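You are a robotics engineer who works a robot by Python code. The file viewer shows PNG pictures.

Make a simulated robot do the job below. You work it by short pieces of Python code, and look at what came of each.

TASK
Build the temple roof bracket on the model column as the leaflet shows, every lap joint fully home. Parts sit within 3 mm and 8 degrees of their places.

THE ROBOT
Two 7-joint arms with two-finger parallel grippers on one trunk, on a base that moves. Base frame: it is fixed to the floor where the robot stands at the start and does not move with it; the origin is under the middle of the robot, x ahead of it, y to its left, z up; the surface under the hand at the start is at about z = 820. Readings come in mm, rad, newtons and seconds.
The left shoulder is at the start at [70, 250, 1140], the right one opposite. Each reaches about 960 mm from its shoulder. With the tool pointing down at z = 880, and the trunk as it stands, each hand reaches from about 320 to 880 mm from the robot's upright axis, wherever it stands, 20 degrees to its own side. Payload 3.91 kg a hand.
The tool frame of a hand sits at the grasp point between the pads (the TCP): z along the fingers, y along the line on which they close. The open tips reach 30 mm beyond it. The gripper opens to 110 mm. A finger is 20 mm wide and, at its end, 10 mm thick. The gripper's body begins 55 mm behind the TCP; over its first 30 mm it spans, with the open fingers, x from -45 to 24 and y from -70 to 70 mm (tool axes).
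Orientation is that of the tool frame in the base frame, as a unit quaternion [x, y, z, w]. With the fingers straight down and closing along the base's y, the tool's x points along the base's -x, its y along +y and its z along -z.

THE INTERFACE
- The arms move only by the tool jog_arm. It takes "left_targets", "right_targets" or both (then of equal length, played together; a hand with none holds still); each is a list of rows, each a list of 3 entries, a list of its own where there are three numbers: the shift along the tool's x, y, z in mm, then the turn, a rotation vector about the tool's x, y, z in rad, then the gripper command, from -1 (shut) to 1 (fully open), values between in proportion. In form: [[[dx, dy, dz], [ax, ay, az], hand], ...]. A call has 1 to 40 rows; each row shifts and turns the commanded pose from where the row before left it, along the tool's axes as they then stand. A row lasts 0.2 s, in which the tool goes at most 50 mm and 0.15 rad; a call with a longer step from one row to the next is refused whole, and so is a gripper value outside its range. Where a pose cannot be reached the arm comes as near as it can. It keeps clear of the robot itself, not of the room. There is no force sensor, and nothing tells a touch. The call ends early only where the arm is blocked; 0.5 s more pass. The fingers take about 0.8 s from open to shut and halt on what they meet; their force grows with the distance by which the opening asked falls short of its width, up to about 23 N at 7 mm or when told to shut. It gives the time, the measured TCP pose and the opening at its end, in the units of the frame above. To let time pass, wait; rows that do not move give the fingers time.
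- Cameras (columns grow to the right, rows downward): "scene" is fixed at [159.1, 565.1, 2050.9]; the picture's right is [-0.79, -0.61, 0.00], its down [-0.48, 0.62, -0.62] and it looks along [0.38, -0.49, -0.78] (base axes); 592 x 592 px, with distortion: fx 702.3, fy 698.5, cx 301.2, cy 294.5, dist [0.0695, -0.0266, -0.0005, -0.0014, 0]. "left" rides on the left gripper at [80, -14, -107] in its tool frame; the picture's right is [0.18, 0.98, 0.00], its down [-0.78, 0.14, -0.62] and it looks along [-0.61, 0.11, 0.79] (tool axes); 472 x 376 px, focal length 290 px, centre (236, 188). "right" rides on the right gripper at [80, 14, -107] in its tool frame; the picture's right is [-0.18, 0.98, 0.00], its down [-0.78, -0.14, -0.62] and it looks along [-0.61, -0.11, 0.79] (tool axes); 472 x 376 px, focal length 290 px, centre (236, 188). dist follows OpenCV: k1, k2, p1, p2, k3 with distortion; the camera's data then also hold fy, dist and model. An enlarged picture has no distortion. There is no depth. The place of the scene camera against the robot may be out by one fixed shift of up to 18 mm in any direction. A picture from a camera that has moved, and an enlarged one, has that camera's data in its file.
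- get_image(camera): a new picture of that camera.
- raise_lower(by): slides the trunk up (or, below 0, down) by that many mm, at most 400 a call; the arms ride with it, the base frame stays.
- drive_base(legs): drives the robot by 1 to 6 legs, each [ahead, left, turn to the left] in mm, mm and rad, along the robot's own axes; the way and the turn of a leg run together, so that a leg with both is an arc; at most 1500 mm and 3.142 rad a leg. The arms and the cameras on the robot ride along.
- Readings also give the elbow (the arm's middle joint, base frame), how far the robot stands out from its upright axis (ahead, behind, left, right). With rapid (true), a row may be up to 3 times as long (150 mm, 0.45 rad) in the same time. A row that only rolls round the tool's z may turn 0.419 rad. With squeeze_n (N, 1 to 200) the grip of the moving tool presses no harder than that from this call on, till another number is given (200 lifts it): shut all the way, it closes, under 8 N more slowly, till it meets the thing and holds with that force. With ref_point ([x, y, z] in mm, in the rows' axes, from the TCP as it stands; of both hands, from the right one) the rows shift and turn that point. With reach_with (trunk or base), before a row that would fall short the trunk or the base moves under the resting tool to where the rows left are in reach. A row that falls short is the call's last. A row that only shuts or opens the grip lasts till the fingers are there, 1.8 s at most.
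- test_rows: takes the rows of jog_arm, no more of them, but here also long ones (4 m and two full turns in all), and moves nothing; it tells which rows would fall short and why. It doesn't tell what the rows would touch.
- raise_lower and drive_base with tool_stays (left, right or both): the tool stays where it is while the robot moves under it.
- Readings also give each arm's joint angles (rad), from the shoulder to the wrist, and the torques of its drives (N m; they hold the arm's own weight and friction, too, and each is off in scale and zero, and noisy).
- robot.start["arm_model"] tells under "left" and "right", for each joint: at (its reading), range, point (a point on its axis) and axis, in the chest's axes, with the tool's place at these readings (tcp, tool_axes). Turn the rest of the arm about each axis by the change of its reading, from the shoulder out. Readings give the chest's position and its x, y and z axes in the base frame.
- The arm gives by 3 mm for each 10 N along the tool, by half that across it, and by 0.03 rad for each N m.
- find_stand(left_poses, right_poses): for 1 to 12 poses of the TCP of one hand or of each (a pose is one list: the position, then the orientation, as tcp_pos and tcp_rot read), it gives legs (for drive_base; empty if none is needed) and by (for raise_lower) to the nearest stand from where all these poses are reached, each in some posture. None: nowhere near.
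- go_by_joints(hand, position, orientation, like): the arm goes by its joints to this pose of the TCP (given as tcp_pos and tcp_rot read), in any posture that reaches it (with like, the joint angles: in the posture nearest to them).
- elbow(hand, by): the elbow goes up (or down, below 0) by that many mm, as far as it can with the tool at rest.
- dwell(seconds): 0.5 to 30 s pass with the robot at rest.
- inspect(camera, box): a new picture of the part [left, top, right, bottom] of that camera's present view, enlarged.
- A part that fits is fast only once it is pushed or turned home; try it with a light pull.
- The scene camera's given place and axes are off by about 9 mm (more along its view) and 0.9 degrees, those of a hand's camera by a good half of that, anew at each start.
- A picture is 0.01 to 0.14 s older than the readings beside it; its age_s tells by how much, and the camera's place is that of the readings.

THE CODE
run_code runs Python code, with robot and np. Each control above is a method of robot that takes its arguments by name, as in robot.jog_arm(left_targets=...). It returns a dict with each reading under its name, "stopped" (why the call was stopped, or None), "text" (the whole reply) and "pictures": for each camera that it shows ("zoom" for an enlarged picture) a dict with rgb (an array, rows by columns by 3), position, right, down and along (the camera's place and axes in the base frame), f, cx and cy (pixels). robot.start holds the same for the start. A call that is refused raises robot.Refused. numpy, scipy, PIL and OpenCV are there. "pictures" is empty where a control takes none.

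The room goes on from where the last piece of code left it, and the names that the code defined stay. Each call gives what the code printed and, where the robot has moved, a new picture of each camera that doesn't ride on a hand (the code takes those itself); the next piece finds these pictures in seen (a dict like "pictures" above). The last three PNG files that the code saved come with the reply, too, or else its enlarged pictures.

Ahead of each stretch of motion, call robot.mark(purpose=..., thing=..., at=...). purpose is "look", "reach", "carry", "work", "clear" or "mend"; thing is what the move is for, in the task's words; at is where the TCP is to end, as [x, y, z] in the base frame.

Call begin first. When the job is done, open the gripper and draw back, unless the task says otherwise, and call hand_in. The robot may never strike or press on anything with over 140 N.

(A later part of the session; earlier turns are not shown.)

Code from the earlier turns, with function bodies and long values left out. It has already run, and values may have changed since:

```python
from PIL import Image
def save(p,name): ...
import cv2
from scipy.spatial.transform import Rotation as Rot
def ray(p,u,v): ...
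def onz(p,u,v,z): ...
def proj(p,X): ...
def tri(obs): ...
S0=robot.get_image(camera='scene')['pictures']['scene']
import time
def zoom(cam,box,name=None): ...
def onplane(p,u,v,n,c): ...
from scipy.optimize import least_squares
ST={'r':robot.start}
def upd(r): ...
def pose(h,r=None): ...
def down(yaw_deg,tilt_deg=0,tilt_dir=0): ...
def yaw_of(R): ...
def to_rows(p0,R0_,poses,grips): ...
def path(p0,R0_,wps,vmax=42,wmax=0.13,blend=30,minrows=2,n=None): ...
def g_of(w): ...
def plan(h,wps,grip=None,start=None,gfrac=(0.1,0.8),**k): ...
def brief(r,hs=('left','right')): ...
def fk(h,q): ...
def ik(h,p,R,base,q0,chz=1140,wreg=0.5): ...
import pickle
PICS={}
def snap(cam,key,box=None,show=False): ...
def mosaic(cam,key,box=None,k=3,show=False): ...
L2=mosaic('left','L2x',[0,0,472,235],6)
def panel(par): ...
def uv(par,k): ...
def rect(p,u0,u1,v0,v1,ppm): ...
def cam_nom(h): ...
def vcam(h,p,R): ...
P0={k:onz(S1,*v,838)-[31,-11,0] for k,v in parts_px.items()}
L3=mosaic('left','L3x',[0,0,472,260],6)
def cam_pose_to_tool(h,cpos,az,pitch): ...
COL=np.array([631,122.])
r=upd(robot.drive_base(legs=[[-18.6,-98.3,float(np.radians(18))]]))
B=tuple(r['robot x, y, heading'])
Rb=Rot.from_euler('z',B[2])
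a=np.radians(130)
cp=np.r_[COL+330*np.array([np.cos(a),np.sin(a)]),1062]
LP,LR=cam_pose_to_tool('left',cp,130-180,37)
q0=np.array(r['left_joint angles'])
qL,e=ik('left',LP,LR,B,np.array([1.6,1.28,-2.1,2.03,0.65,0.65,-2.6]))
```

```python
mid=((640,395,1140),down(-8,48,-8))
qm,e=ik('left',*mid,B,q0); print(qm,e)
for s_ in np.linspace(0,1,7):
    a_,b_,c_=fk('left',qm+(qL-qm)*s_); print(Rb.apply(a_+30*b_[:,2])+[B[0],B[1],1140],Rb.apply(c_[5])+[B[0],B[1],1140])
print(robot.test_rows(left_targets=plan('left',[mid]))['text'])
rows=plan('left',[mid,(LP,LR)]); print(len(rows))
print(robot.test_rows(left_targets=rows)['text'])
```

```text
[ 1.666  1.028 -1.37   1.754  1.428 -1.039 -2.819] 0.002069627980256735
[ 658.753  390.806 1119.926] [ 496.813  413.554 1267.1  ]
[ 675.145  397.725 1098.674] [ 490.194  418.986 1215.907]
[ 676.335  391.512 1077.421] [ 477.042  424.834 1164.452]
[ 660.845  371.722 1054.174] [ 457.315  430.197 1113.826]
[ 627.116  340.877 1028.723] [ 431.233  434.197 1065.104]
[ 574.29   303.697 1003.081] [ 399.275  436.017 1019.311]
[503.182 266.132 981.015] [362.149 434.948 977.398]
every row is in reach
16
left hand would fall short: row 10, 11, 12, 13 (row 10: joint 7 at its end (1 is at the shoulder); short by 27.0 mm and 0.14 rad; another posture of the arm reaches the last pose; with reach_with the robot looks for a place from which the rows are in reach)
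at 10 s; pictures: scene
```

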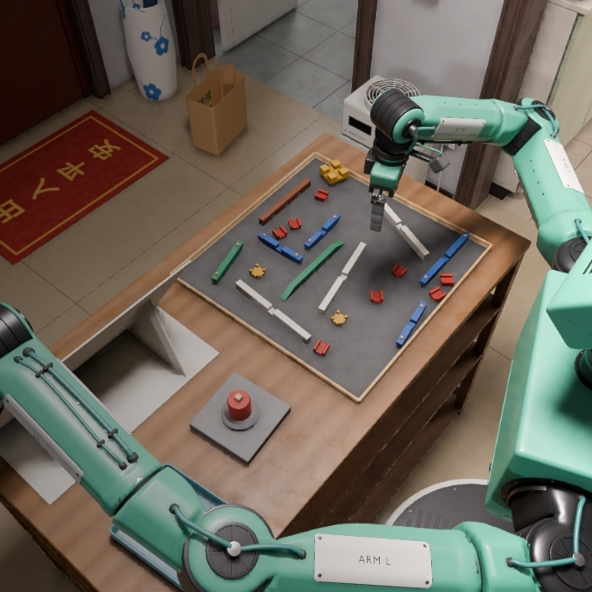

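```python
robot.mark(purpose='clear',thing='leaflet',at=[float(v) for v in LP.round(0)])
r=upd(robot.jog_arm(left_targets=plan('left',[mid])))
print(r['stopped'],r['left_joint angles'])
r=upd(robot.go_by_joints(hand='left',position=LP.tolist(),orientation=LR.as_quat().tolist(),like=qL.tolist())); brief(r)
snap('left','L5f',show=True); mosaic('left','L5',[120,40,350,235],6,True);
```

```text
None [1.667, 1.037, -1.354, 1.766, 1.428, -1.049, -2.813]
left [488.3 289.  980.2] yaw -145.36 z-axis [ 0.641 -0.768  0.016] w 110.3 q [1.559, 1.333, -2.016, 2.032, 0.492, 0.607, -2.546] elbow [45.5, 557.3, 1131.8]
right [ 609.5 -314.1 1095.4] yaw -161.81 z-axis [ 0.  0. -1.] w 110.1 q [1.407, 1.227, -0.937, 2.107, -1.361, 2.009, -2.232] elbow [478.7, -623.7, 1126.6]
t 16.0 stopped None base [73.7, -101.5, 0.317] chest [75.9, -100.6, 1138.0]
at 16 s; pictures: scene, L5f.png, L5.png
```

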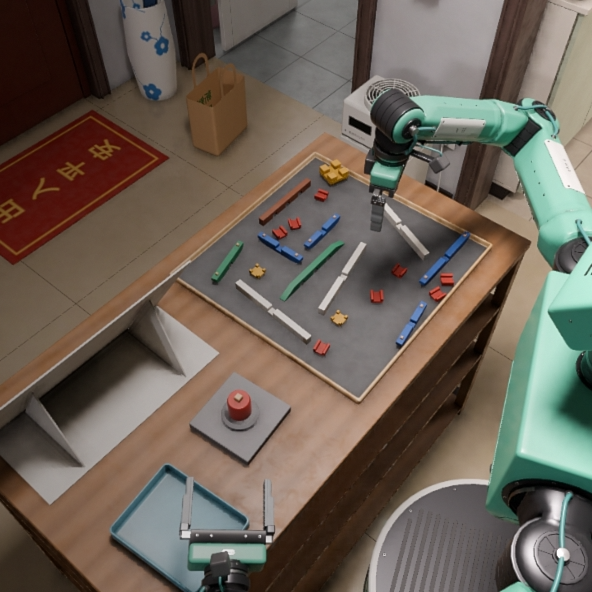

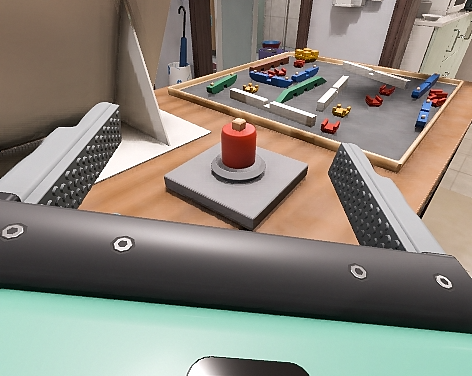

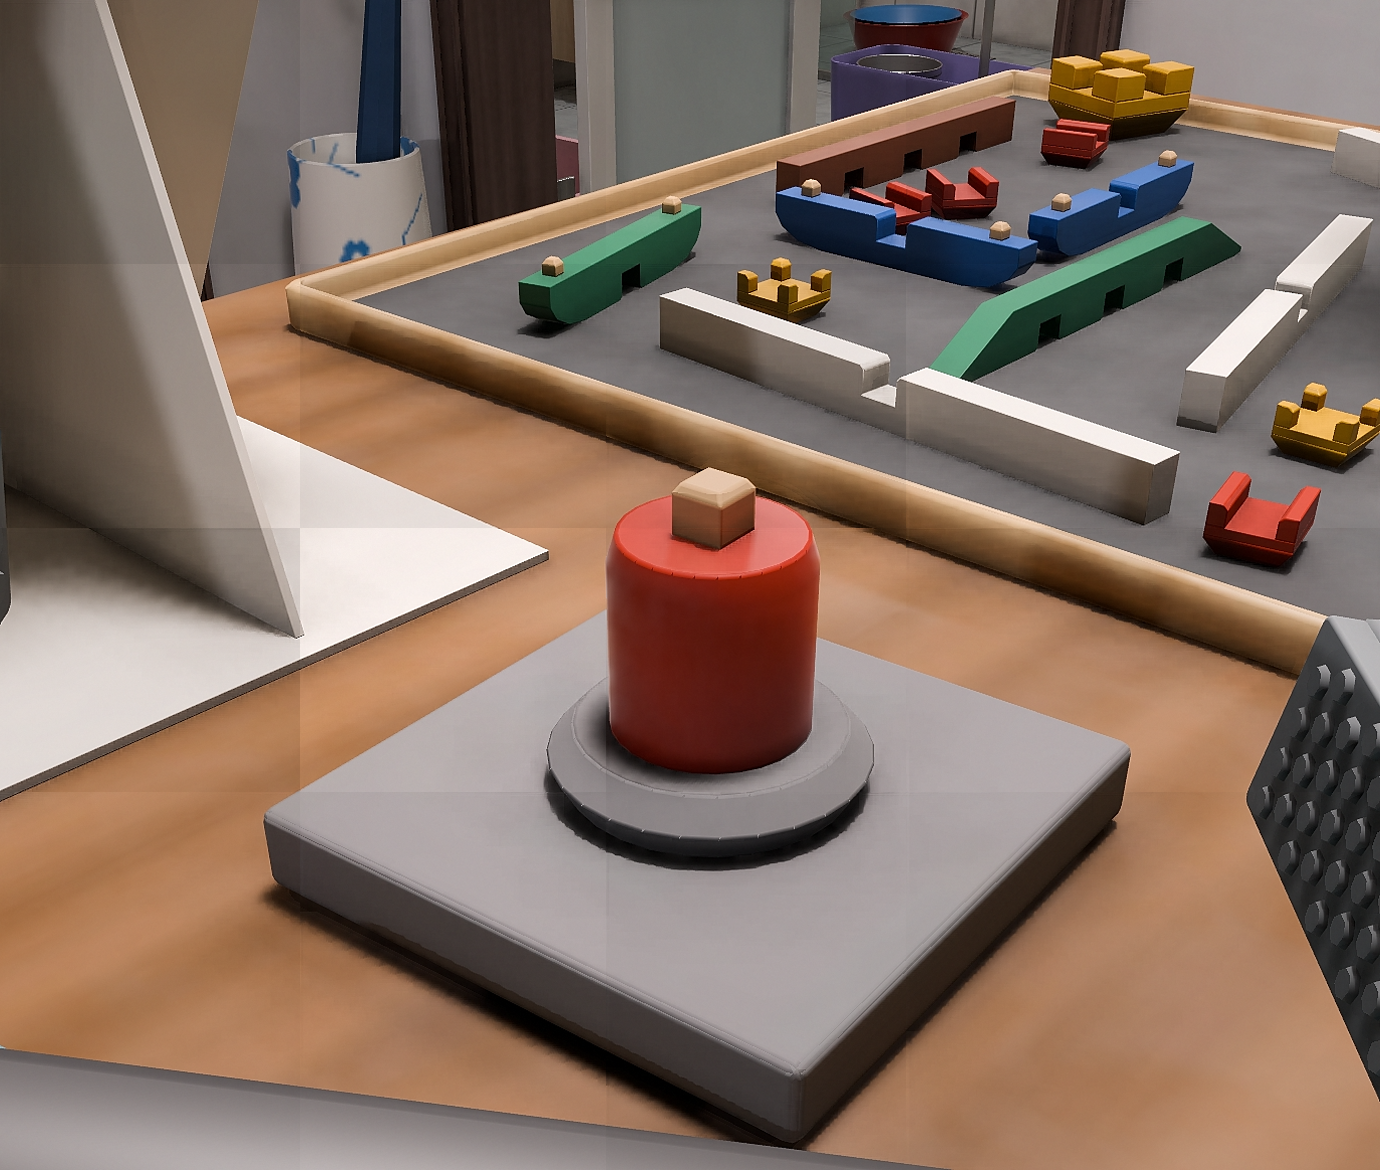

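```python
def mosaic(cam,key,box=None,k=6,show=False):
    W,H=(592,592) if cam=='scene' else (472,376)
    box=[int(round(b)) for b in (box or [0,0,W,H])]; box=[max(0,box[0]),max(0,box[1]),min(W,box[2]),min(H,box[3])]
    tw,th=int(np.ceil(W/k)),int(np.ceil(H/k))
    nx=max(1,int(np.ceil((box[2]-box[0]-5)/(tw-5)-1e-6))); ny=max(1,int(np.ceil((box[3]-box[1]-5)/(th-5)-1e-6)))
    xs=np.linspace(box[0],box[2]-tw,nx) if nx>1 else [(box[0]+box[2]-tw)/2]; ys=np.linspace(box[1],box[3]-th,ny) if ny>1 else [(box[1]+box[3]-th)/2]
    full=snap(cam,'_f'); out=dict(full); out.pop('dist',None); out.pop('fy',None)
    out['f']=full['f']*k; out['cx']=(full['cx']-box[0])*k; out['cy']=(full['cy']-box[1])*k; out['box']=box; out['k']=k
    sh=(int((box[3]-box[1])*k),int((box[2]-box[0])*k)); acc=np.zeros(sh+(3,),np.float32); ws=np.zeros(sh,np.float32)
    B_=lambda p:np.stack([p['right'],p['down'],p['along']],1)
    K=lambda p:np.array([[p['f'],0,p['cx']-0.5],[0,p.get('fy',p['f']),p['cy']-0.5],[0,0,1]])
    for y in ys:
        for x in xs:
            x=int(np.clip(round(x),0,W-tw)); y=int(np.clip(round(y),0,H-th))
            t=snap(cam,'_t',[x,y,x+tw,y+th]); h_,w_=t['rgb'].shape[:2]
            Hm=K(out)@np.linalg.inv(B_(out))@B_(t)@np.linalg.inv(K(t))
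            w=cv2.warpPerspective(t['rgb'],Hm,sh[::-1],flags=cv2.INTER_CUBIC,borderMode=cv2.BORDER_REPLICATE).astype(np.float32)
            wt=np.outer(np.minimum(np.minimum(np.arange(h_),np.arange(h_)[::-1])+0.5,30),np.minimum(np.minimum(np.arange(w_),np.arange(w_)[::-1])+0.5,30)).astype(np.float32)
            m=cv2.warpPerspective(wt,Hm,sh[::-1],flags=cv2.INTER_LINEAR)
            acc+=w*m[...,None]; ws+=m
    out['rgb']=(acc/np.maximum(ws,1e-6)[...,None]).clip(0,255).astype(np.uint8); PICS[key]=out
    if show: save(out,key+'.png')
    return out
t0=time.time()
mosaic('right','R3',[40,0,440,245]); mosaic('left','L6',[150,40,455,235]); mosaic('scene','S3',[185,150,480,470]); print(time.time()-t0)
def crop(key,X,half,scale=1,name=None):
    p=PICS[key]; u,v=proj(p,X)[0]; im=Image.fromarray(p['rgb']).crop((int(u-half[0]),int(v-half[1]),int(u+half[0]),int(v+half[1])))
    im=im.resize((int(im.width*scale),int(im.height*scale)),Image.BICUBIC)
    if name: im.save(name)
    return im
def sheet(ims,cols,name):
    w=max(i.width for i in ims);h=max(i.height for i in ims); rows=(len(ims)+cols-1)//cols
    o=Image.new('RGB',(w*cols,h*rows))
    for k,i in enumerate(ims): o.paste(i,((k%cols)*w,(k//cols)*h))
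    o.save(name)
sheet([crop('L6',P0['redD']-[0,0,8],(90,80),3),crop('L6',P0['yel2']-[0,0,8],(90,80),3),crop('L6',P0['big'],(90,80),3),crop('L6',P0['col']-[0,0,10],(90,80),3),crop('L6',P0['white3'],(90,80),3),crop('L6',P0['yel1'],(90,80),3)],3,'a.png')
sheet([crop('L6',P0['blue2'],(200,80),4),crop('L6',P0['ang'],(200,110),4)],1,'b.png')
sheet([crop('R3',P0['redD']-[0,0,8],(130,120),2),crop('R3',P0['yel2']-[0,0,8],(130,120),2),crop('R3',P0['redE'],(130,120),2),crop('R3',P0['white2'],(130,120),2),crop('R3',P0['white1'],(130,120),2),crop('S3',P0['big']+[31,-11,0],(130,120),2)],3,'c.png')
```

```text
99.22297358512878
at 16 s; pictures: a.png, b.png, c.png
```

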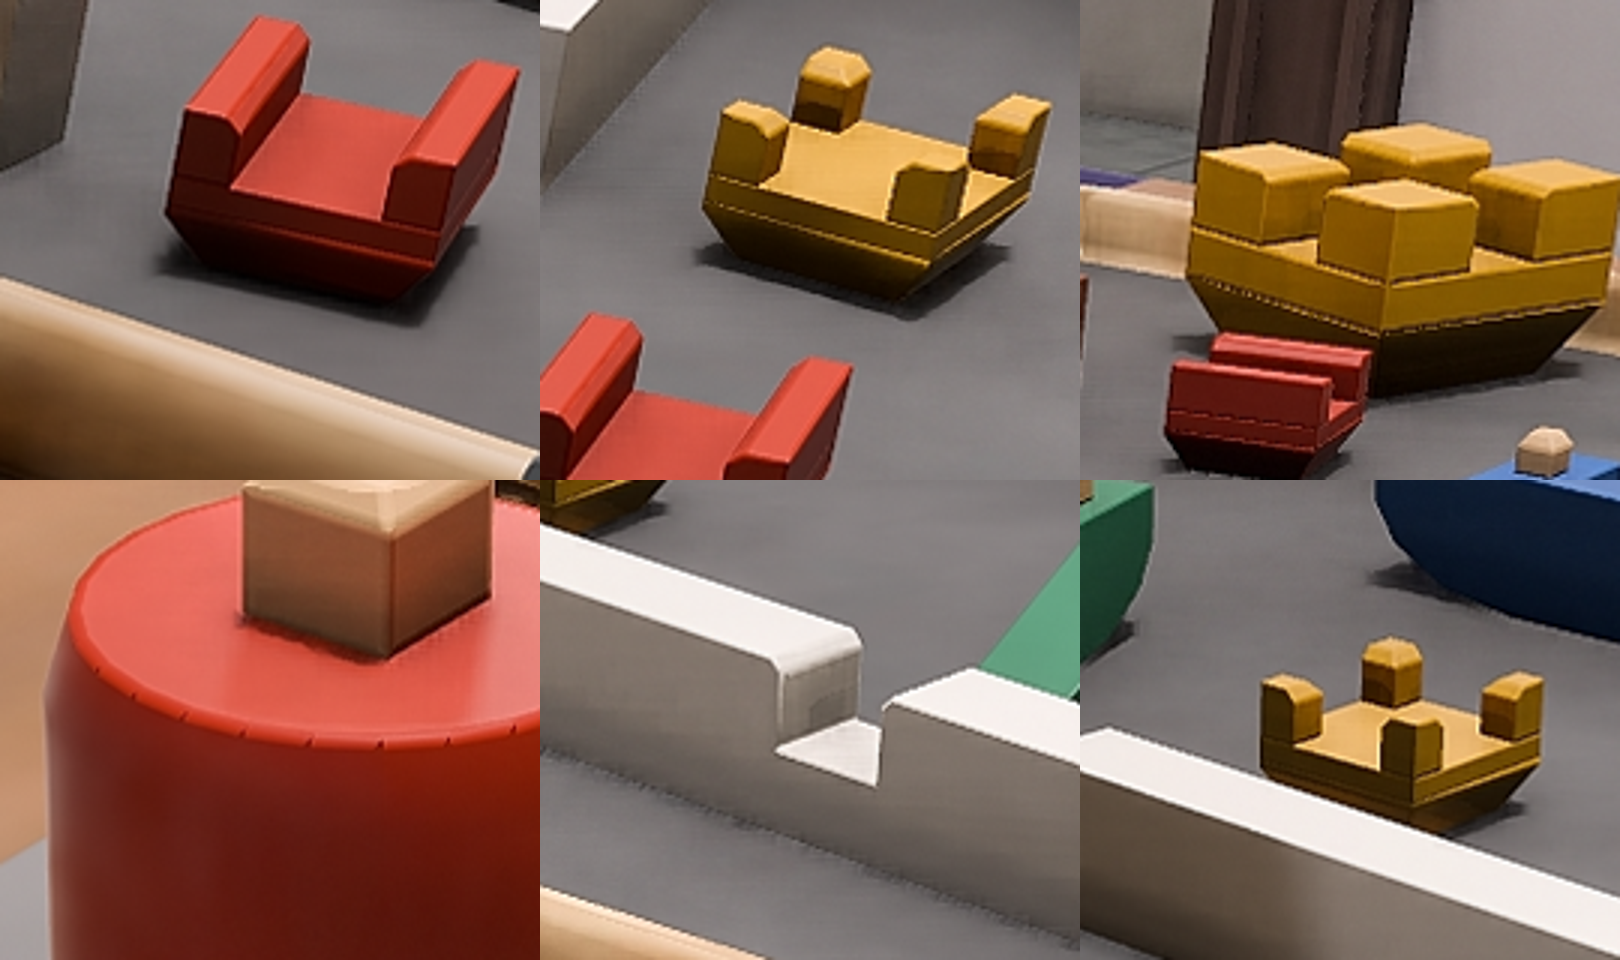

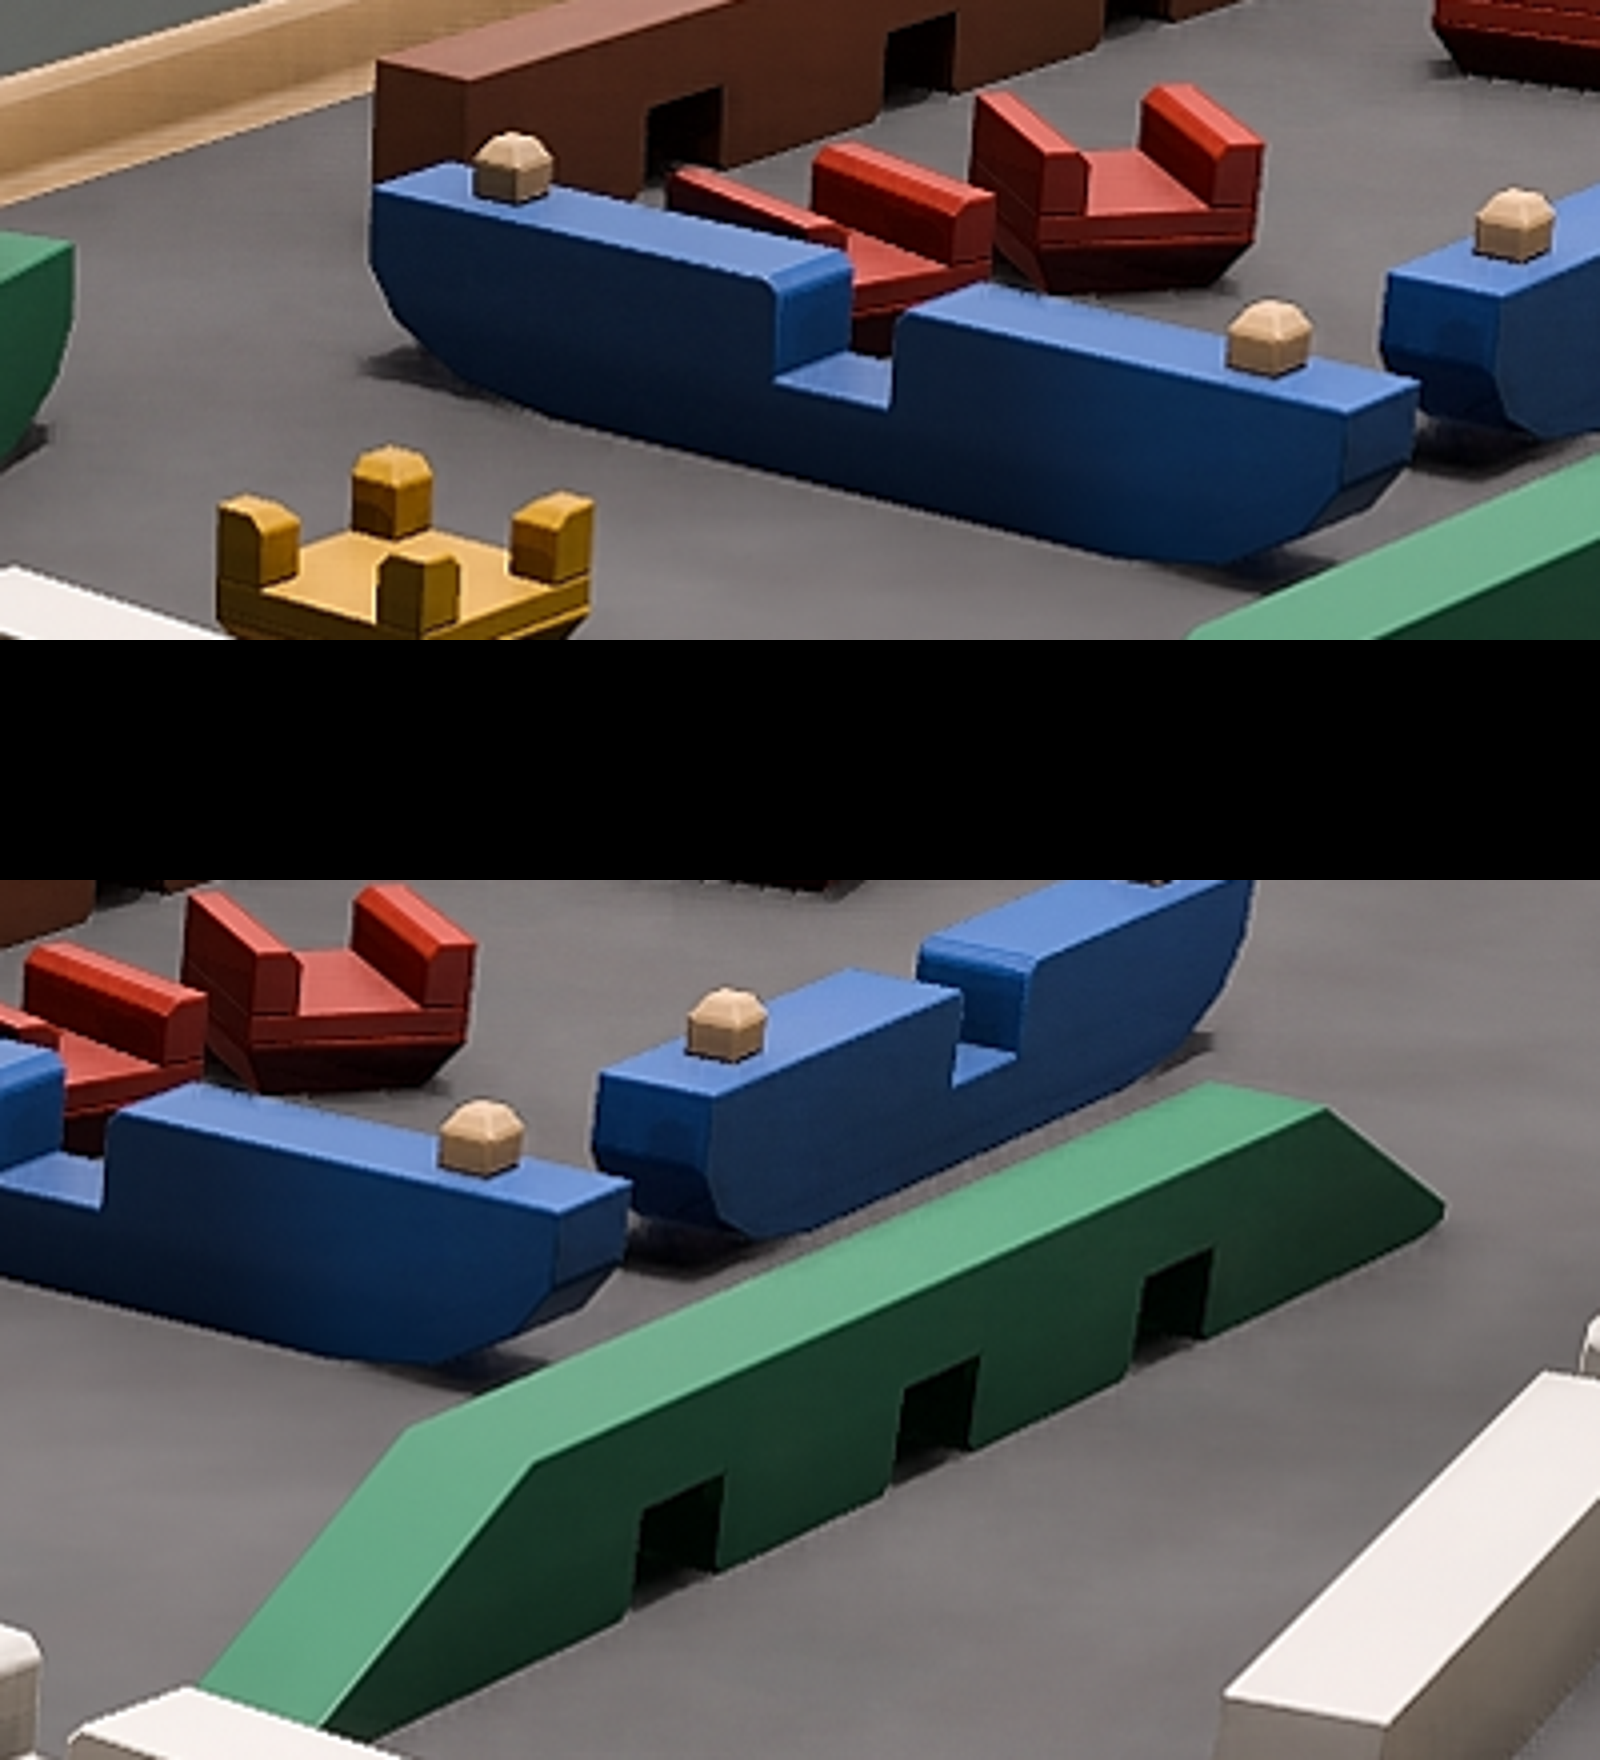

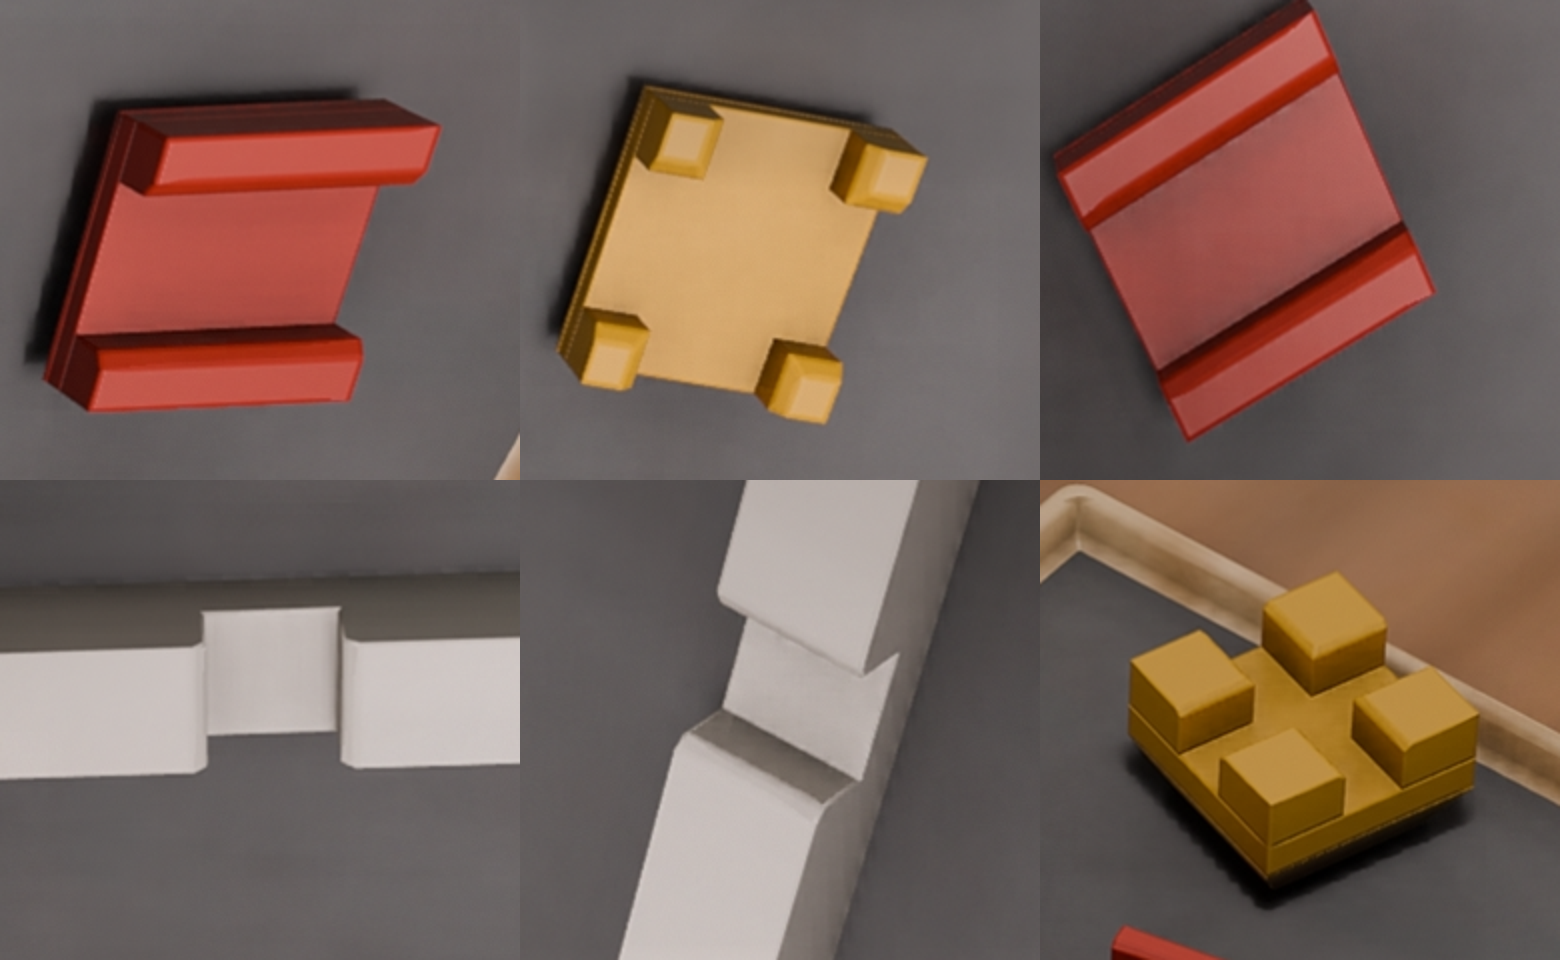

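```python
src=r'''
import numpy as np, cv2
from scipy.spatial import ConvexHull
from scipy.spatial.transform import Rotation as Rot
from scipy.ndimage import map_coordinates
from PIL import Image, ImageDraw
def box(x0,x1,y0,y1,z0,z1): return np.array([[x,y,z] for x in (x0,x1) for y in (y0,y1) for z in (z0,z1)],float)
def ring(hx,hy,z,cx=0,cy=0): return np.array([[cx+hx,cy+hy,z],[cx-hx,cy+hy,z],[cx-hx,cy-hy,z],[cx+hx,cy-hy,z]],float)
def loop(r): return [(r[i],r[(i+1)%len(r)]) for i in range(len(r))]
def conn(a,b): return list(zip(a,b))
def extr(pr,W): return np.array([[x,y,z] for x,z in pr for y in (-W/2,W/2)],float)
def peg(cx,z,s,h,c):
    a,b,t=ring(s/2,s/2,z,cx),ring(s/2,s/2,z+h-c,cx),ring(s/2-c,s/2-c,z+h,cx)
    return loop(a)+conn(a,b)+loop(b)+conn(b,t)+loop(t),[np.vstack([a,b,t])]
def beam(D,L,end,notches,top,pegx=None):
    W,H,n,c=D['W'],D['H'],D['NW']/2,D['ch']; h=L/2; nd=D['ND']
    if end=='arm': e=[(h-D['a1'],0),(h-D['a2'],D['b2']),(h-D['a3'],D['b3']),(h,D['b4']),(h,H)]; sharp=[0,0,0,1,1]
    elif end=='ang': e=[(h,0),(h,D['gt']),(h-D['gs'],H)]; sharp=[1,1,1]
    else: e=[(h,0),(h,H)]; sharp=[1,1]
    pr=[];sh=[]
    if not top:
        for x in notches: pr+=[(x-n-c,0),(x-n,c),(x-n,nd),(x+n,nd),(x+n,c),(x+n+c,0)]; sh+=[0,1,1,1,1,0]
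    pr+=e; sh+=sharp
    if top:
        for x in notches: pr+=[(x+n+c,H),(x+n,H-c),(x+n,H-nd),(x-n,H-nd),(x-n,H-c),(x-n-c,H)]; sh+=[1,1,1,1,1,1]
    el=[(-x,z) for x,z in e[::-1]]; pr+=el; sh+=sharp[::-1]
    E=[]
    for y in (-W/2,W/2): E+=loop(np.array([[x,y,z] for x,z in pr]))
    E+=[(np.array([x,-W/2,z]),np.array([x,W/2,z])) for (x,z),s in zip(pr,sh) if s]
    def side(x,sg): return [(x+sg*n,0),(x+sg*n,H-c),(x+sg*(n+c),H)] if top else [(x+sg*n,H),(x+sg*n,c),(x+sg*(n+c),0)]
    Pc=[extr(e+side(notches[-1],1),W),extr(el+side(notches[0],-1),W)]
    for a,b in zip(notches[:-1],notches[1:]): Pc.append(extr(side(a,1)+side(b,-1),W))
    Pc.append(box(notches[0]-n-2,notches[-1]+n+2,-W/2,W/2,0,H-nd) if top else box(notches[0]-n-2,notches[-1]+n+2,-W/2,W/2,nd,H))
    if pegx:
        for s in (-1,1):
            a,b=peg(s*pegx,H,D['ps'],D['ph'],D['pc']); E+=a; Pc+=b
    return E,Pc
def block(S,Sb,z1,z2,z3,slot,c,cross):
    h=S/2;s=slot/2
    a,b,t=ring(Sb/2,Sb/2,0),ring(h,h,z1),ring(h,h,z2)
    E=loop(a)+conn(a,b)+loop(b)+conn(b,ring(h,h,z3)); Pc=[np.vstack([a,b,t])]
    A=lambda *v:np.array(v,float)
    if not cross:
        for sy in (-1,1):
            pr=[(h,z3),(s+c,z3),(s,z3-c),(s,z2)]
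            for sx in (-1,1):
                q=[A(sx*h,sy*y,z) for y,z in pr]; E+=list(zip(q[:-1],q[1:]))
            E+=[(A(-h,sy*y,z),A(h,sy*y,z)) for y,z in pr]
            Pc.append(np.array([[sx*h,sy*y,z] for sx in (-1,1) for y,z in pr+[(s,z1),(h,z1)]]))
        for sx in (-1,1): E.append((A(sx*h,-s,z2),A(sx*h,s,z2)))
    else:
        for sx in (-1,1):
            E.append((A(sx*h,-s,z2),A(sx*h,s,z2))); E.append((A(-s,sx*h,z2),A(s,sx*h,z2)))
            for sy in (-1,1):
                f=lambda m,z:[A(sx*h,sy*m,z),A(sx*m,sy*m,z),A(sx*m,sy*h,z)]
                r0,r1,r2=f(s,z2),f(s,z3-c),f(s+c,z3); o=A(sx*h,sy*h,z3)
                for r in (r0,r1): E+=list(zip(r[:-1],r[1:]))
                E+=conn(r0,r1)+conn(r1,r2)+loop(r2+[o])
                Pc.append(np.array(f(s,z1)+r1+r2+[o,A(sx*h,sy*h,z1)]))
    return E,Pc
def model(t,D):
    P=D['P']
    if t=='blue': E,Pc=beam(D,D['LA'],'arm',[0],True,P)
    elif t=='blueL': E,Pc=beam(D,D['LL'],'arm',[0],True,D['PL'])
    elif t=='garm': E,Pc=beam(D,D['LA'],'arm',[0],False,P)
    elif t=='white': E,Pc=beam(D,D['LW'],'sq',[0],True)
    elif t=='brown': E,Pc=beam(D,D['LB'],'sq',[-P,0,P],False)
    elif t=='ang': E,Pc=beam(D,D['LG'],'ang',[-P,0,P],False)
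    elif t=='red': E,Pc=block(D['S'],D['Sb'],D['z1'],D['z2'],D['z3'],D['slot'],D['ch'],False)
    elif t=='yel': E,Pc=block(D['S'],D['Sb'],D['z1'],D['z2'],D['z3'],D['yslot'],D['ch'],True)
    elif t=='big': E,Pc=block(D['BS'],D['BSb'],D['Bz1'],D['Bz2'],D['Bz3'],D['Bslot'],D['ch'],True)
    elif t=='col':
        E,Pc=peg(0,0,D['cs'],D['chh'],D['cc'])
        an=np.arange(32)*2*np.pi/32; cir=lambda r,z:np.stack([r*np.cos(an),r*np.sin(an),0*an+z],1)
        E+=loop(cir(D['cr'],0)); Pc+=[np.vstack([cir(D['cr'],0),cir(D['cr']+1.6,-8),cir(D['cr']+1.6,-D['pz'])]),np.vstack([cir(30,-D['pz']+9),cir(36,-D['pz']+4),cir(34,-D['pz'])])]
        a,b=ring(D['pS']/2,D['pS']/2,-D['pz']),ring(D['pS']/2,D['pS']/2,-D['pz']-D['pt'])
        E+=loop(a)+conn(a,b); Pc+=[np.vstack([a,b])]
    elif t=='fing':
        E=[];Pc=[]
        for s in (-1,1):
            y=s*(D['w']/2+D['fo']); x=D['fw']/2; A=lambda *v:np.array(v,float)
            E+=[(A(-x,y,30),A(x,y,30)),(A(x,y,30),A(x,y,-25)),(A(-x,y,30),A(-x,y,-25))]
    return np.array(E,float),Pc
def hull(v):
    e=ConvexHull(v).equations; _,i=np.unique(e.round(4),axis=0,return_index=True); return e[i]
def grip_pieces(w,m=0.6):
    Pc=[box(-47,25,-72,72,-140,-54),box(-50,50,-50,50,-260,-130),box(55,110,-15,45,-150,-112)]
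    for s in (-1,1):
        Pc+=[box(-10-m,10+m,s*(w/2),s*(w/2+10+m),-56,30+m),box(-10.5-m,10.5+m,s*(w/2),s*(w/2+16+m),-56,12)]
    return Pc
def rv(v): return cv2.Rodrigues(np.asarray(v,float))[0]
def Rzyx(a,b,c):
    ca,sa,cb,sb,cc,sc=np.cos(a),np.sin(a),np.cos(b),np.sin(b),np.cos(c),np.sin(c)
    return np.array([[cc*cb,cc*sb*sa-sc*ca,cc*sb*ca+sc*sa],[sc*cb,sc*sb*sa+cc*ca,sc*sb*ca-cc*sa],[-sb,cb*sa,cb*ca]])
def eul(R): return np.array([np.arctan2(R[2,1],R[2,2]),-np.arcsin(R[2,0]),np.arctan2(R[1,0],R[0,0])])
FLIP=np.diag([1.,-1,-1])
class World:
    def __init__(s):
        s.PR={}; s.base={}; s.obj={}; s.views={}; s.D={}; s._mc={}
    def tool(s,k):
        p,R=s.base[k]; d=s.PR[k]; return p+d[:3],rv(d[3:])@R
    def cam(s,v):
        if v['cam']=='scene': return s.tool('scene')
        p,R=s.tool(v['tool']); t,C=s.tool('he_'+v['cam']); return p+R@t,R@C
    def opose(s,o,v=None):
        O=s.obj[o]
        if O['type']=='fing': return s.tool(v['tool'])
        d=s.PR[o]; t=d[:3].copy(); R=Rzyx(*d[3:]); par=O.get('par')
        if par=='floor': t[2]+=s.PR['floor'][0]
        elif par=='hand':
            p,Q=s.tool(v['rtool']); Q=Q@FLIP; return p+Q@t,Q@R
        elif par:
            p,Q=s.opose(par,v); return p+Q@t,Q@R
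        return t,R
    def okeys(s,o,v):
        O=s.obj[o]; par=O.get('par')
        if O['type']=='fing': return []
        if par=='floor': return [o,'floor']
        if par=='hand': return [o,v['rtool']]
        return [o]+(s.okeys(par,v) if par else [])
    def mod(s,t,w=0):
        key=(t,w if t=='fing' else 0,tuple(s.D.values()))
        if key not in s._mc:
            if len(s._mc)>3000: s._mc.clear()
            s._mc[key]=list(model(t,dict(s.D,w=w)))+[None]
        return s._mc[key]
    def planes(s,t):
        m=s.mod(t)
        if m[2] is None: m[2]=[hull(x) for x in m[1]]
        return m[2]
    def pj(s,v,X,cam=None):
        p,C=cam or s.cam(v); c=(X-p)@C; return np.stack([v['cx']-0.5+v['f']*c[...,0]/c[...,2],v['cy']-0.5+v['f']*c[...,1]/c[...,2]],-1)
    def back(s,v,u,w,z):
        p,C=s.cam(v); d=C@np.array([(u+0.5-v['cx'])/v['f'],(w+0.5-v['cy'])/v['f'],1]); return p+d*(z-p[2])/d[2]
    def occl(s,v,skip_grip=False):
        out=[]
        for o in list(v['objs'])+list(v.get('occ',[])):
            if s.obj[o]['type']=='fing': continue
            p,R=s.opose(o,v); out.append((p,R,s.planes(s.obj[o]['type']),130.))
        if not skip_grip:
            for k,w in v.get('grips',[]):
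                p,R=s.tool(k); Pc=grip_pieces(w)
                if k==v.get('tool'): Pc=Pc[:1]+Pc[3:]
                out.append((p,R,[hull(x) for x in Pc],1e4))
        return out
    def visible(s,c,X,occ):
        vis=np.ones(len(X),bool); d=X-c; L=np.linalg.norm(d,axis=1); u=d/L[:,None]
        for p,R,pls,rad in occ:
            if rad<1e3 and np.min(np.linalg.norm(np.cross(p-c,u),axis=1))>rad: continue
            cl=R.T@(c-p); dl=d@R
            for e in pls:
                a=e[:,:3]@cl+e[:,3]+0.04; b=dl@e[:,:3].T
                with np.errstate(divide='ignore',invalid='ignore'): t=-a/b
                t0=np.max(np.where(b<0,t,-1),1); t1=np.min(np.where(b>0,t,2),1)
                vis&=~((np.minimum(t1,1)>np.maximum(t0,0)))
        return vis
    def samples(s,v,o,step=7,occ=None):
        O=s.obj[o]; E=s.mod(O['type'],v.get('w',0))[0]; p,R=s.opose(o,v); cam=s.cam(v); EW=E@R.T+p
        if np.min((EW-cam[0])@cam[1][:,2])<5: return None
        U=s.pj(v,EW,cam); Lp=np.linalg.norm(U[:,1]-U[:,0],axis=1); ei=[];tt=[]
        for i,l in enumerate(Lp):
            if l<7: continue
            n=int(min(max(1,(l-6)//step),14+l//40)); ei+=[i]*n; tt+=list((3+(np.arange(n)+0.5)/n*(l-6))/l)
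        if not ei: return None
        ei=np.array(ei);tt=np.array(tt); X=EW[ei,0]*(1-tt[:,None])+EW[ei,1]*tt[:,None]; uv=s.pj(v,X,cam)
        h,w=v['rgb'].shape[:2]; ok=(uv[:,0]>4)&(uv[:,1]>4)&(uv[:,0]<w-5)&(uv[:,1]<h-5)
        if not ok.any(): return None
        ei,tt,X,uv=ei[ok],tt[ok],X[ok],uv[ok]
        ok=s.visible(cam[0],X,occ if occ is not None else s.occl(v))
        if O['type']=='fing': ok=s.visible(cam[0],X,s.occl(v,True)+[(p,R,[hull(grip_pieces(0)[0])]+[hull(box(-9.7,9.7,k*(v['w']/2+0.6),k*(v['w']/2+9),-56,29.5)) for k in (-1,1)],1e4)])
        if not ok.any(): return None
        tg=(U[:,1]-U[:,0])/np.maximum(Lp,1e-6)[:,None]
        return dict(ei=ei[ok],tt=tt[ok],uv=uv[ok],tg=tg[ei[ok]],X=X[ok])
    def feat(s,v):
        if 'F' not in v: v['F']=cv2.GaussianBlur(np.sqrt(v['rgb'].astype(np.float32)+6)*16,(0,0),0.8)
        return v['F']
    def match(s,v,objs,rad,thr=2.0):
        F=s.feat(v); occ=s.occl(v); out=[]
        SS={o:s.samples(v,o,occ=occ) for o in objs}
        for o,S in SS.items():
            if S is None: continue
            uv,tg=S['uv'],S['tg']; nr=np.stack([-tg[:,1],tg[:,0]],1)
            r=np.arange(-rad-1.5,rad+1.51,0.5); ts=np.array([-3,-1.5,0,1.5,3])
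            Q=(uv[:,None,None]+r[None,:,None,None]*nr[:,None,None]+ts[None,None,:,None]*tg[:,None,None]).astype(np.float32)
            I=cv2.remap(F,Q[...,0].reshape(len(uv),-1),Q[...,1].reshape(len(uv),-1),cv2.INTER_LINEAR,borderMode=cv2.BORDER_REPLICATE).reshape(len(uv),len(r),5,3).mean(2)
            G=np.linalg.norm(I[:,2:]-I[:,:-2],axis=2); rr=r[1:-1]
            pk=(G[:,1:-1]>=G[:,:-2])&(G[:,1:-1]>G[:,2:]); sc=np.where(pk,G[:,1:-1]**0.7*np.exp(-0.5*(rr[1:-1]/(0.7*rad))**2),0)
            j=sc.argmax(1)+1; ii=np.arange(len(uv)); g0,g1,g2=G[ii,j-1],G[ii,j],G[ii,j+1]
            off=rr[j]+0.25*(g0-g2)/np.minimum(g0-2*g1+g2,-1e-6)
            ok=(sc.max(1)>0)&(g1>thr)
            wt=np.clip(g1/12,0.15,1)
            # ambiguity: another near-parallel model edge is closer to the found point
            fp=uv+off[:,None]*nr; dv=fp[:,None]-uv[None]; dn=np.abs((dv*nr[None]).sum(2)); dt=np.abs((dv*tg[None]).sum(2))
            other=(S['ei'][:,None]!=S['ei'][None])&(np.abs(tg@tg.T)>0.95)&(dt<14)
            dmin=np.where(other,dn,1e3).min(1)
            if rad<=6: ok&=dmin>np.maximum(np.abs(off),2.5)
            else: wt=np.where(dmin<np.abs(off),wt*0.3,wt)
            if ok.sum()>=2: out.append(dict(v=v,o=o,ei=S['ei'][ok],tt=S['tt'][ok],fp=fp[ok],nr=nr[ok],wt=wt[ok],n0=len(uv)))
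        return out
    def res(s,m):
        v=m['v']; E=s.mod(s.obj[m['o']]['type'],v.get('w',0))[0]; p,R=s.opose(m['o'],v); t=m['tt'][:,None]
        X=(E[m['ei'],0]*(1-t)+E[m['ei'],1]*t)@R.T+p
        return ((s.pj(v,X)-m['fp'])*m['nr']).sum(1)
    def solve(s,views,free,prior={},dims={},rads=(12,8,5,3,3),objs=None,sig=1.5,verbose=True,extra=None,inner=2):
        "free: key->mask; prior: key->(mean,sigma); dims: name->(mean,sigma)"
        idx={};n=0
        for k,m in free.items():
            for j in np.nonzero(m)[0]: idx[(k,j)]=n;n+=1
        for d in dims: idx[('D',d)]=n;n+=1
        for rad in rads:
            M=[]
            for vk in views:
                v=s.views[vk]; M+=s.match(v,[o for o in v['objs'] if objs is None or o in objs],rad)
            for it in range(inner):
                Hh=np.eye(n)*1e-6; g=np.zeros(n); st=[]
                for m in M:
                    v=m['v']; r0=s.res(m); cols=[];J=[]
                    keys=set(s.okeys(m['o'],v)+(['scene'] if v['cam']=='scene' else [v['tool'],'he_'+v['cam']]))
                    for k in keys:
                        if k in free:
                            for j in np.nonzero(free[k])[0]:
                                e=1e-3 if j<3 else 1e-5; s.PR[k][j]+=e; J.append((s.res(m)-r0)/e); s.PR[k][j]-=e; cols.append(idx[(k,j)])
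                    for d in dims:
                        old=s.D[d]; s.D[d]=old+1e-3; jj=(s.res(m)-r0)/1e-3; s.D[d]=old
                        if np.abs(jj).max()>1e-6: J.append(jj); cols.append(idx[('D',d)])
                    c=max(rad/4,0.7); w=m['wt']/(1+(r0/c)**2)/sig**2*v.get('wt',1)*s.obj[m['o']].get('wt',1); st.append((m,r0))
                    if not cols: continue
                    J=np.array(J).T; Hh[np.ix_(cols,cols)]+=J.T@(J*w[:,None]); g[cols]+=J.T@(w*r0)
                for k,(mu,sg) in prior.items():
                    if k in free:
                        for j in np.nonzero(free[k])[0]: i=idx[(k,j)]; Hh[i,i]+=1/sg[j]**2; g[i]+=(s.PR[k][j]-mu[j])/sg[j]**2
                for d,(mu,sg) in dims.items(): i=idx[('D',d)]; Hh[i,i]+=1/sg**2; g[i]+=(s.D[d]-mu)/sg**2
                if extra:
                    f,ks=extra; r0=f(); cols=[];J=[]
                    for k in ks:
                        for j in np.nonzero(free[k])[0]:
                            e=1e-3 if j<3 else 1e-5; s.PR[k][j]+=e; J.append((f()-r0)/e); s.PR[k][j]-=e; cols.append(idx[(k,j)])
                    J=np.array(J).T; Hh[np.ix_(cols,cols)]+=J.T@J; g[cols]+=J.T@r0
                dx=-np.linalg.solve(Hh,g)
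                for (k,j),i in idx.items():
                    if k=='D': s.D[j]=float(s.D[j]+dx[i])
                    else: s.PR[k][j]+=dx[i]
        cov=np.sqrt(np.diag(np.linalg.inv(Hh))); s.sd={k:cov[i] for k,i in idx.items()}
        s.stat={}
        for m,r0 in st: s.stat.setdefault(m['v']['key'],{})[m['o']]=(int((np.abs(r0)<1.5).sum()),m['n0'],round(float(np.median(np.abs(r0))),2))
        if verbose:
            for k,d in s.stat.items(): print(k,d)
    def draw(s,vk,name=None,scale=1,objs=None,crop=None,r=0.8):
        v=s.views[vk]; im=Image.fromarray(v['rgb']); o0=np.zeros(2)
        if crop is not None: crop=[int(c) for c in crop]; im=im.crop(crop); o0=np.array(crop[:2])
        im=im.resize((int(im.width*scale),int(im.height*scale)),Image.BICUBIC); d=ImageDraw.Draw(im); occ=s.occl(v)
        for o in objs or v['objs']:
            S=s.samples(v,o,step=5/scale+1,occ=occ)
            if S is None: continue
            for u in (S['uv']-o0+0.5)*scale-0.5: d.ellipse([u[0]-r,u[1]-r,u[0]+r,u[1]+r],fill=(0,255,255) if s.obj[o].get('par')!='hand' else (255,0,255))
        if name: im.save(name)
        return im
'''
open('vis.py','w').write(src); exec(src)
Wd=World()
Wd.D=dict(W=14,H=20,NW=14.6,ND=10,ch=1.5,P=48,PL=88,LA=120,LL=200,LW=216,LB=176,LG=216,gt=2,gs=32,a1=22,a2=12,b2=2,a3=4,b3=6.5,b4=12,ps=6,ph=5,pc=1.5,
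 S=26,Sb=19,z1=5,z2=8,z3=15,slot=14.6,yslot=15.5,BS=52,BSb=38,Bz1=11,Bz2=18,Bz3=30,Bslot=14.6,cs=12,chh=10,cc=1.5,cr=19,pz=56,pS=140,pt=16,fw=20,fo=0)
Wd.PR['floor']=np.array([823.])
def camR(p): 
    U,_,Vt=np.linalg.svd(np.stack([p['right'],p['down'],p['along']],1)); return U@Vt
for h in ('left','right'):
    ks=[k for k,p in PICS.items() if p['cam']==h and k in('L1','L2','L3x','L4','L5','R1','R2','R3')]
    print(h); ts=[];Cs=[]
    for k in ks:
        p=PICS[k]; tp,tR=p['tcp']; ts.append(tR.inv().apply(p['position']-tp)); Cs.append(tR.inv()*Rot.from_matrix(camR(p)))
    Cm=Rot.concatenate(Cs).mean(); print(np.array(ts),np.array([(c*Cm.inv()).as_rotvec()*1000 for c in Cs]))
    Wd.base['he_'+h]=(np.mean(ts,0),Cm.as_matrix()); Wd.PR['he_'+h]=np.zeros(6)
Wd.base['scene']=(np.array(S0['position']),camR(S0)); Wd.PR['scene']=np.array([-31.,11,0,0,0,0])
```

```text
left
[[  81.615  -16.37  -107.403]
 [  81.343  -14.468 -108.684]
 [  79.606  -14.482 -108.407]
 [  78.823  -14.712 -108.434]
 [  81.511  -14.293 -109.382]] [[ 2.219  1.029  1.618]
 [-1.479 -0.925 -1.217]
 [ 2.675 -0.456 -2.945]
 [-3.367 -0.089  1.271]
 [-0.047  0.441  1.273]]
right
[[  80.606   16.18  -109.346]
 [  77.595   13.831 -109.997]
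 [  78.867   14.652 -109.5  ]] [[ 0.538 -1.915  1.813]
 [ 0.895  2.127 -1.863]
 [-1.432 -0.213  0.05 ]]
at 16 s; pictures: none, as the robot has not moved
```

```python
Wd.base['he_left']=(np.array([80.3,-14.4,-108.4]),Wd.base['he_left'][1]); Wd.base['he_right']=(np.array([79.4,14.5,-109.5]),Wd.base['he_right'][1])
def tool_est(p):
    tp,tR=p['tcp']; t,C=Wd.base['he_'+p['cam']]; R2_=Rot.from_matrix(camR(p)@C.T); R=Rot.concatenate([tR,R2_]).mean()
    return (tp+np.array(p['position'])-R.apply(t))/2,R.as_matrix()
def addview(key,objs,tool=None,rtool=None,rw=None,occ=[]):
    p=PICS[key]; v=dict(key=key,rgb=p['rgb'],f=p['f'],cx=p['cx'],cy=p['cy'],cam=p['cam'],objs=list(objs),occ=list(occ),grips=[])
    if p['cam']!='scene':
        tk=tool or 't_'+key; v['tool']=tk; v['w']=p['w']
        if tk not in Wd.base: Wd.base[tk]=tool_est(p); Wd.PR[tk]=np.zeros(6)
        v['grips'].append((tk,p['w']))
        if p['cam']=='right': v['rtool']=tk
    if rtool and p['cam']!='right': v['rtool']=rtool; v['grips'].append((rtool,rw))
    Wd.views[key]=v; return v
TYPES=dict(big='big',brown='brown',blue1='blue',blue2='blue',blue3='blue',blueL='blueL',garm='garm',ang='ang',white1='white',white2='white',white3='white',yel1='yel',yel2='yel',**{'red'+c:'red' for c in 'ABCDEFGH'})
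TR=list(TYPES)
for k,t in TYPES.items(): Wd.obj[k]=dict(type=t,par='floor'); Wd.PR[k]=np.zeros(6)
Wd.obj['col']=dict(type='col'); Wd.PR['col']=np.zeros(6); Wd.obj['fing']=dict(type='fing',wt=0.5)
addview('R1',TR); addview('R2',TR); addview('R3',TR,tool='t_R2'); addview('L1',TR); addview('L5',TR+['col']); addview('L6',TR+['col'],tool='t_L5'); addview('L2',TR)
addview('S2',TR+['col']); addview('S3',TR+['col'],rtool='t_R2',rw=110)
pts=dict(b1a=dict(S2=(737,345),R2=(609,687),R1=(716,675),L5=(1167,156)),b1b=dict(S2=(639,440),R2=(867,716),R1=(885,653),L5=(1061,199)),
 b2a=dict(S2=(586,497),R2=(1005,727),R1=(981,637),L5=(1000,228)),b2b=dict(S2=(456,418),R2=(964,904),L5=(811,185)),
 La=dict(S2=(1258,418),R1=(261,243)),Lb=dict(S2=(1102,588),R1=(662,178)),b3a=dict(S2=(1085,702),R1=(848,36)),b3b=dict(S2=(1006,830)),
 ga=dict(S2=(268,574),L5=(553,264),L1=(56,474),L2=(1348,328)),gb=dict(S2=(351,456),L5=(672,203)),cp=dict(S2=(354,1066),L5=(713,478)))
ks=['scene','he_left','he_right','t_R1','t_R2','t_L1','t_L5','t_L2']
SG=dict(scene=[15,15,15,.015,.015,.015],he_left=[3,3,3,.006,.006,.006],he_right=[3,3,3,.006,.006,.006]); TS=[.6,.6,.6,.0013,.0013,.0013]
X0=np.array([Wd.back(Wd.views['S2'],*o['S2'],848 if k!='cp' else 905) for k,o in pts.items()])
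def f(x):
    for i,k in enumerate(ks): Wd.PR[k]=x[6*i:6*i+6].copy()
    X=x[6*len(ks):-1].reshape(-1,3); r=[]
    for (k,o),P in zip(pts.items(),X):
        for vk,u in o.items(): r+=list((Wd.pj(Wd.views[vk],P)-u)/1.2)
        if k!='cp': r.append((P[2]-x[-1])/0.2)
    for k in ks: r+=list(Wd.PR[k]/np.array(SG.get(k,TS)))
    return np.array(r)
s=least_squares(f,np.r_[np.concatenate([Wd.PR[k] for k in ks]),X0.ravel(),848],x_scale='jac'); f(s.x)
for k in ks: print(k,Wd.PR[k][:3],Wd.PR[k][3:]*1000)
XP=dict(zip(pts,s.x[6*len(ks):-1].reshape(-1,3))); print(XP,s.cost)
for a,b in [('b1a','b1b'),('b2a','b2b'),('b3a','b3b'),('ga','gb'),('La','Lb')]: print(np.linalg.norm(XP[a]-XP[b]))
fl=s.x[-1]-25; Wd.PR['floor'][0]=fl
cl=dict(brown=[(449,352),(631,198)],blue1=[(639,440),(737,345)],blue2=[(456,418),(586,497)],blue3=[(1006,830),(1085,702)],blueL=[(1102,588),(1258,418)],garm=[(268,574),(351,456)],ang=[(529,680),(769,448)],white1=[(903,262),(1104,495)],white2=[(853,452),(686,717)],white3=[(352,605),(634,832)],
 big=[(742,128),(698,151),(729,185),(773,162)],redA=[(693,245),(679,264)],redB=[(561,364),(595,360)],redC=[(503,410),(534,395)],redD=[(668,860),(705,872)],redE=[(888,660),(925,660)],redF=[(981,551),(1013,566)],redG=[(1186,579),(1190,606)],redH=[(1135,640),(1164,665)],yel1=[(428,540),(403,560),(431,579),(456,557)],yel2=[(752,726),(729,751),(759,771),(783,743)])
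hz=dict(brown=20,blue=25,blueL=25,garm=25,ang=2,white=20,big=30,red=15,yel=15)
for k,c in cl.items():
    X=np.array([Wd.back(Wd.views['S2'],u,v,fl+hz[TYPES[k]]) for u,v in c]); d=X[1]-X[0] if len(X)==2 else X[1]-X[0]+X[2]-X[3]
    Wd.PR[k][:2]=X.mean(0)[:2]; Wd.PR[k][5]=np.arctan2(d[1],d[0])+(np.pi/2 if TYPES[k]=='red' else 0); print(k,Wd.PR[k][:2],round(np.degrees(Wd.PR[k][5]),1),round(np.linalg.norm(d)/(len(X)/2),1))
pc=[tri([(dict(position=Wd.cam(Wd.views[k])[0],right=Wd.cam(Wd.views[k])[1][:,0],down=Wd.cam(Wd.views[k])[1][:,1],along=Wd.cam(Wd.views[k])[1][:,2],f=Wd.views[k]['f'],cx=Wd.views[k]['cx'],cy=Wd.views[k]['cy']),*u) for k,u in o.items()])[0] for o in [dict(S2=(563,1108),L5=(1130,745)),dict(S3=(0,0),L5=(798,1072))][:1]]
print(pc,[Wd.back(Wd.views['L5'],u,v,pc[0][2]) for u,v in [(1130,745),(798,1072),(264,815)]])
```

```text
scene [-18.099 -30.963  -5.628] [ 13.031  -4.504 -41.264]
he_left [-4.662 20.036 16.202] [-40.541  15.478  10.716]
he_right [ 22.038 -19.093   4.968] [ 9.337  3.602 47.377]
t_R1 [ 0.766 -1.244  0.859] [-1.14  -2.598 -1.261]
t_R2 [-1.719 -0.058 -1.053] [ 0.323  2.467 -0.617]
t_L1 [-0.717  1.806 -1.726] [3.733 2.049 0.593]
t_L5 [2.481 1.263 0.246] [-0.673 -1.118  7.815]
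t_L2 [-0.782 -1.718  1.684] [-5.632  1.137 -1.456]
{'b1a': array([ 767.768, -456.955,  843.331]), 'b1b': array([ 771.431, -360.907,  843.461]), 'b2a': array([ 771.176, -308.268,  843.44 ]), 'b2b': array([ 868.808, -314.232,  843.433]), 'La': array([ 488.231, -582.169,  843.383]), 'Lb': array([ 500.137, -417.99 ,  843.392]), 'b3a': array([ 469.076, -342.566,  843.446]), 'b3b': array([ 460.713, -247.682,  843.402]), 'ga': array([ 886.476, -162.259,  843.313]), 'gb': array([ 901.546, -256.553,  843.417]), 'cp': array([622.393,  79.91 , 906.42 ])} 271.13581209892345
96.11786400411668
97.8146624411798
95.25182342166636
95.49136858886222
164.60995596588472
brown [ 902.43  -443.931] -94.1 171.3
blue1 [ 770.468 -409.449] -92.4 95.6
blue2 [ 820.836 -311.791] 176.4 97.8
blue3 [ 464.536 -295.576] -85.4 96.1
blueL [ 494.067 -499.296] -93.9 163.6
garm [ 892.537 -208.927] -79.7 97.0
ang [ 725.102 -307.9  ] -93.5 219.1
white1 [ 630.531 -530.017] 153.7 215.6
white2 [ 653.929 -322.182] 97.8 214.4
white3 [ 726.904 -156.317] 170.9 218.0
big [ 858.124 -588.956] 72.1 35.1
redA [ 842.536 -511.809] 187.3 18.8
redB [ 843.556 -399.65 ] -45.9 20.5
redC [ 853.013 -352.912] -21.2 21.6
redD [ 586.847 -140.018] -76.2 20.4
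redE [ 564.892 -320.093] -55.0 20.2
redF [ 561.392 -410.686] -87.7 20.3
redG [ 462.063 -450.139] 214.8 19.4
redH [ 459.095 -400.561] 253.7 22.2
yel1 [ 822.481 -227.686] 84.0 20.4
yel2 [ 599.434 -223.579] 88.5 21.8
[array([553.684,  10.777, 834.379])] [array([550.896,  11.175, 834.379]), array([547.757, 151.638, 834.379]), array([691.476, 155.099, 834.379])]
at 16 s; pictures: none, as the robot has not moved
```

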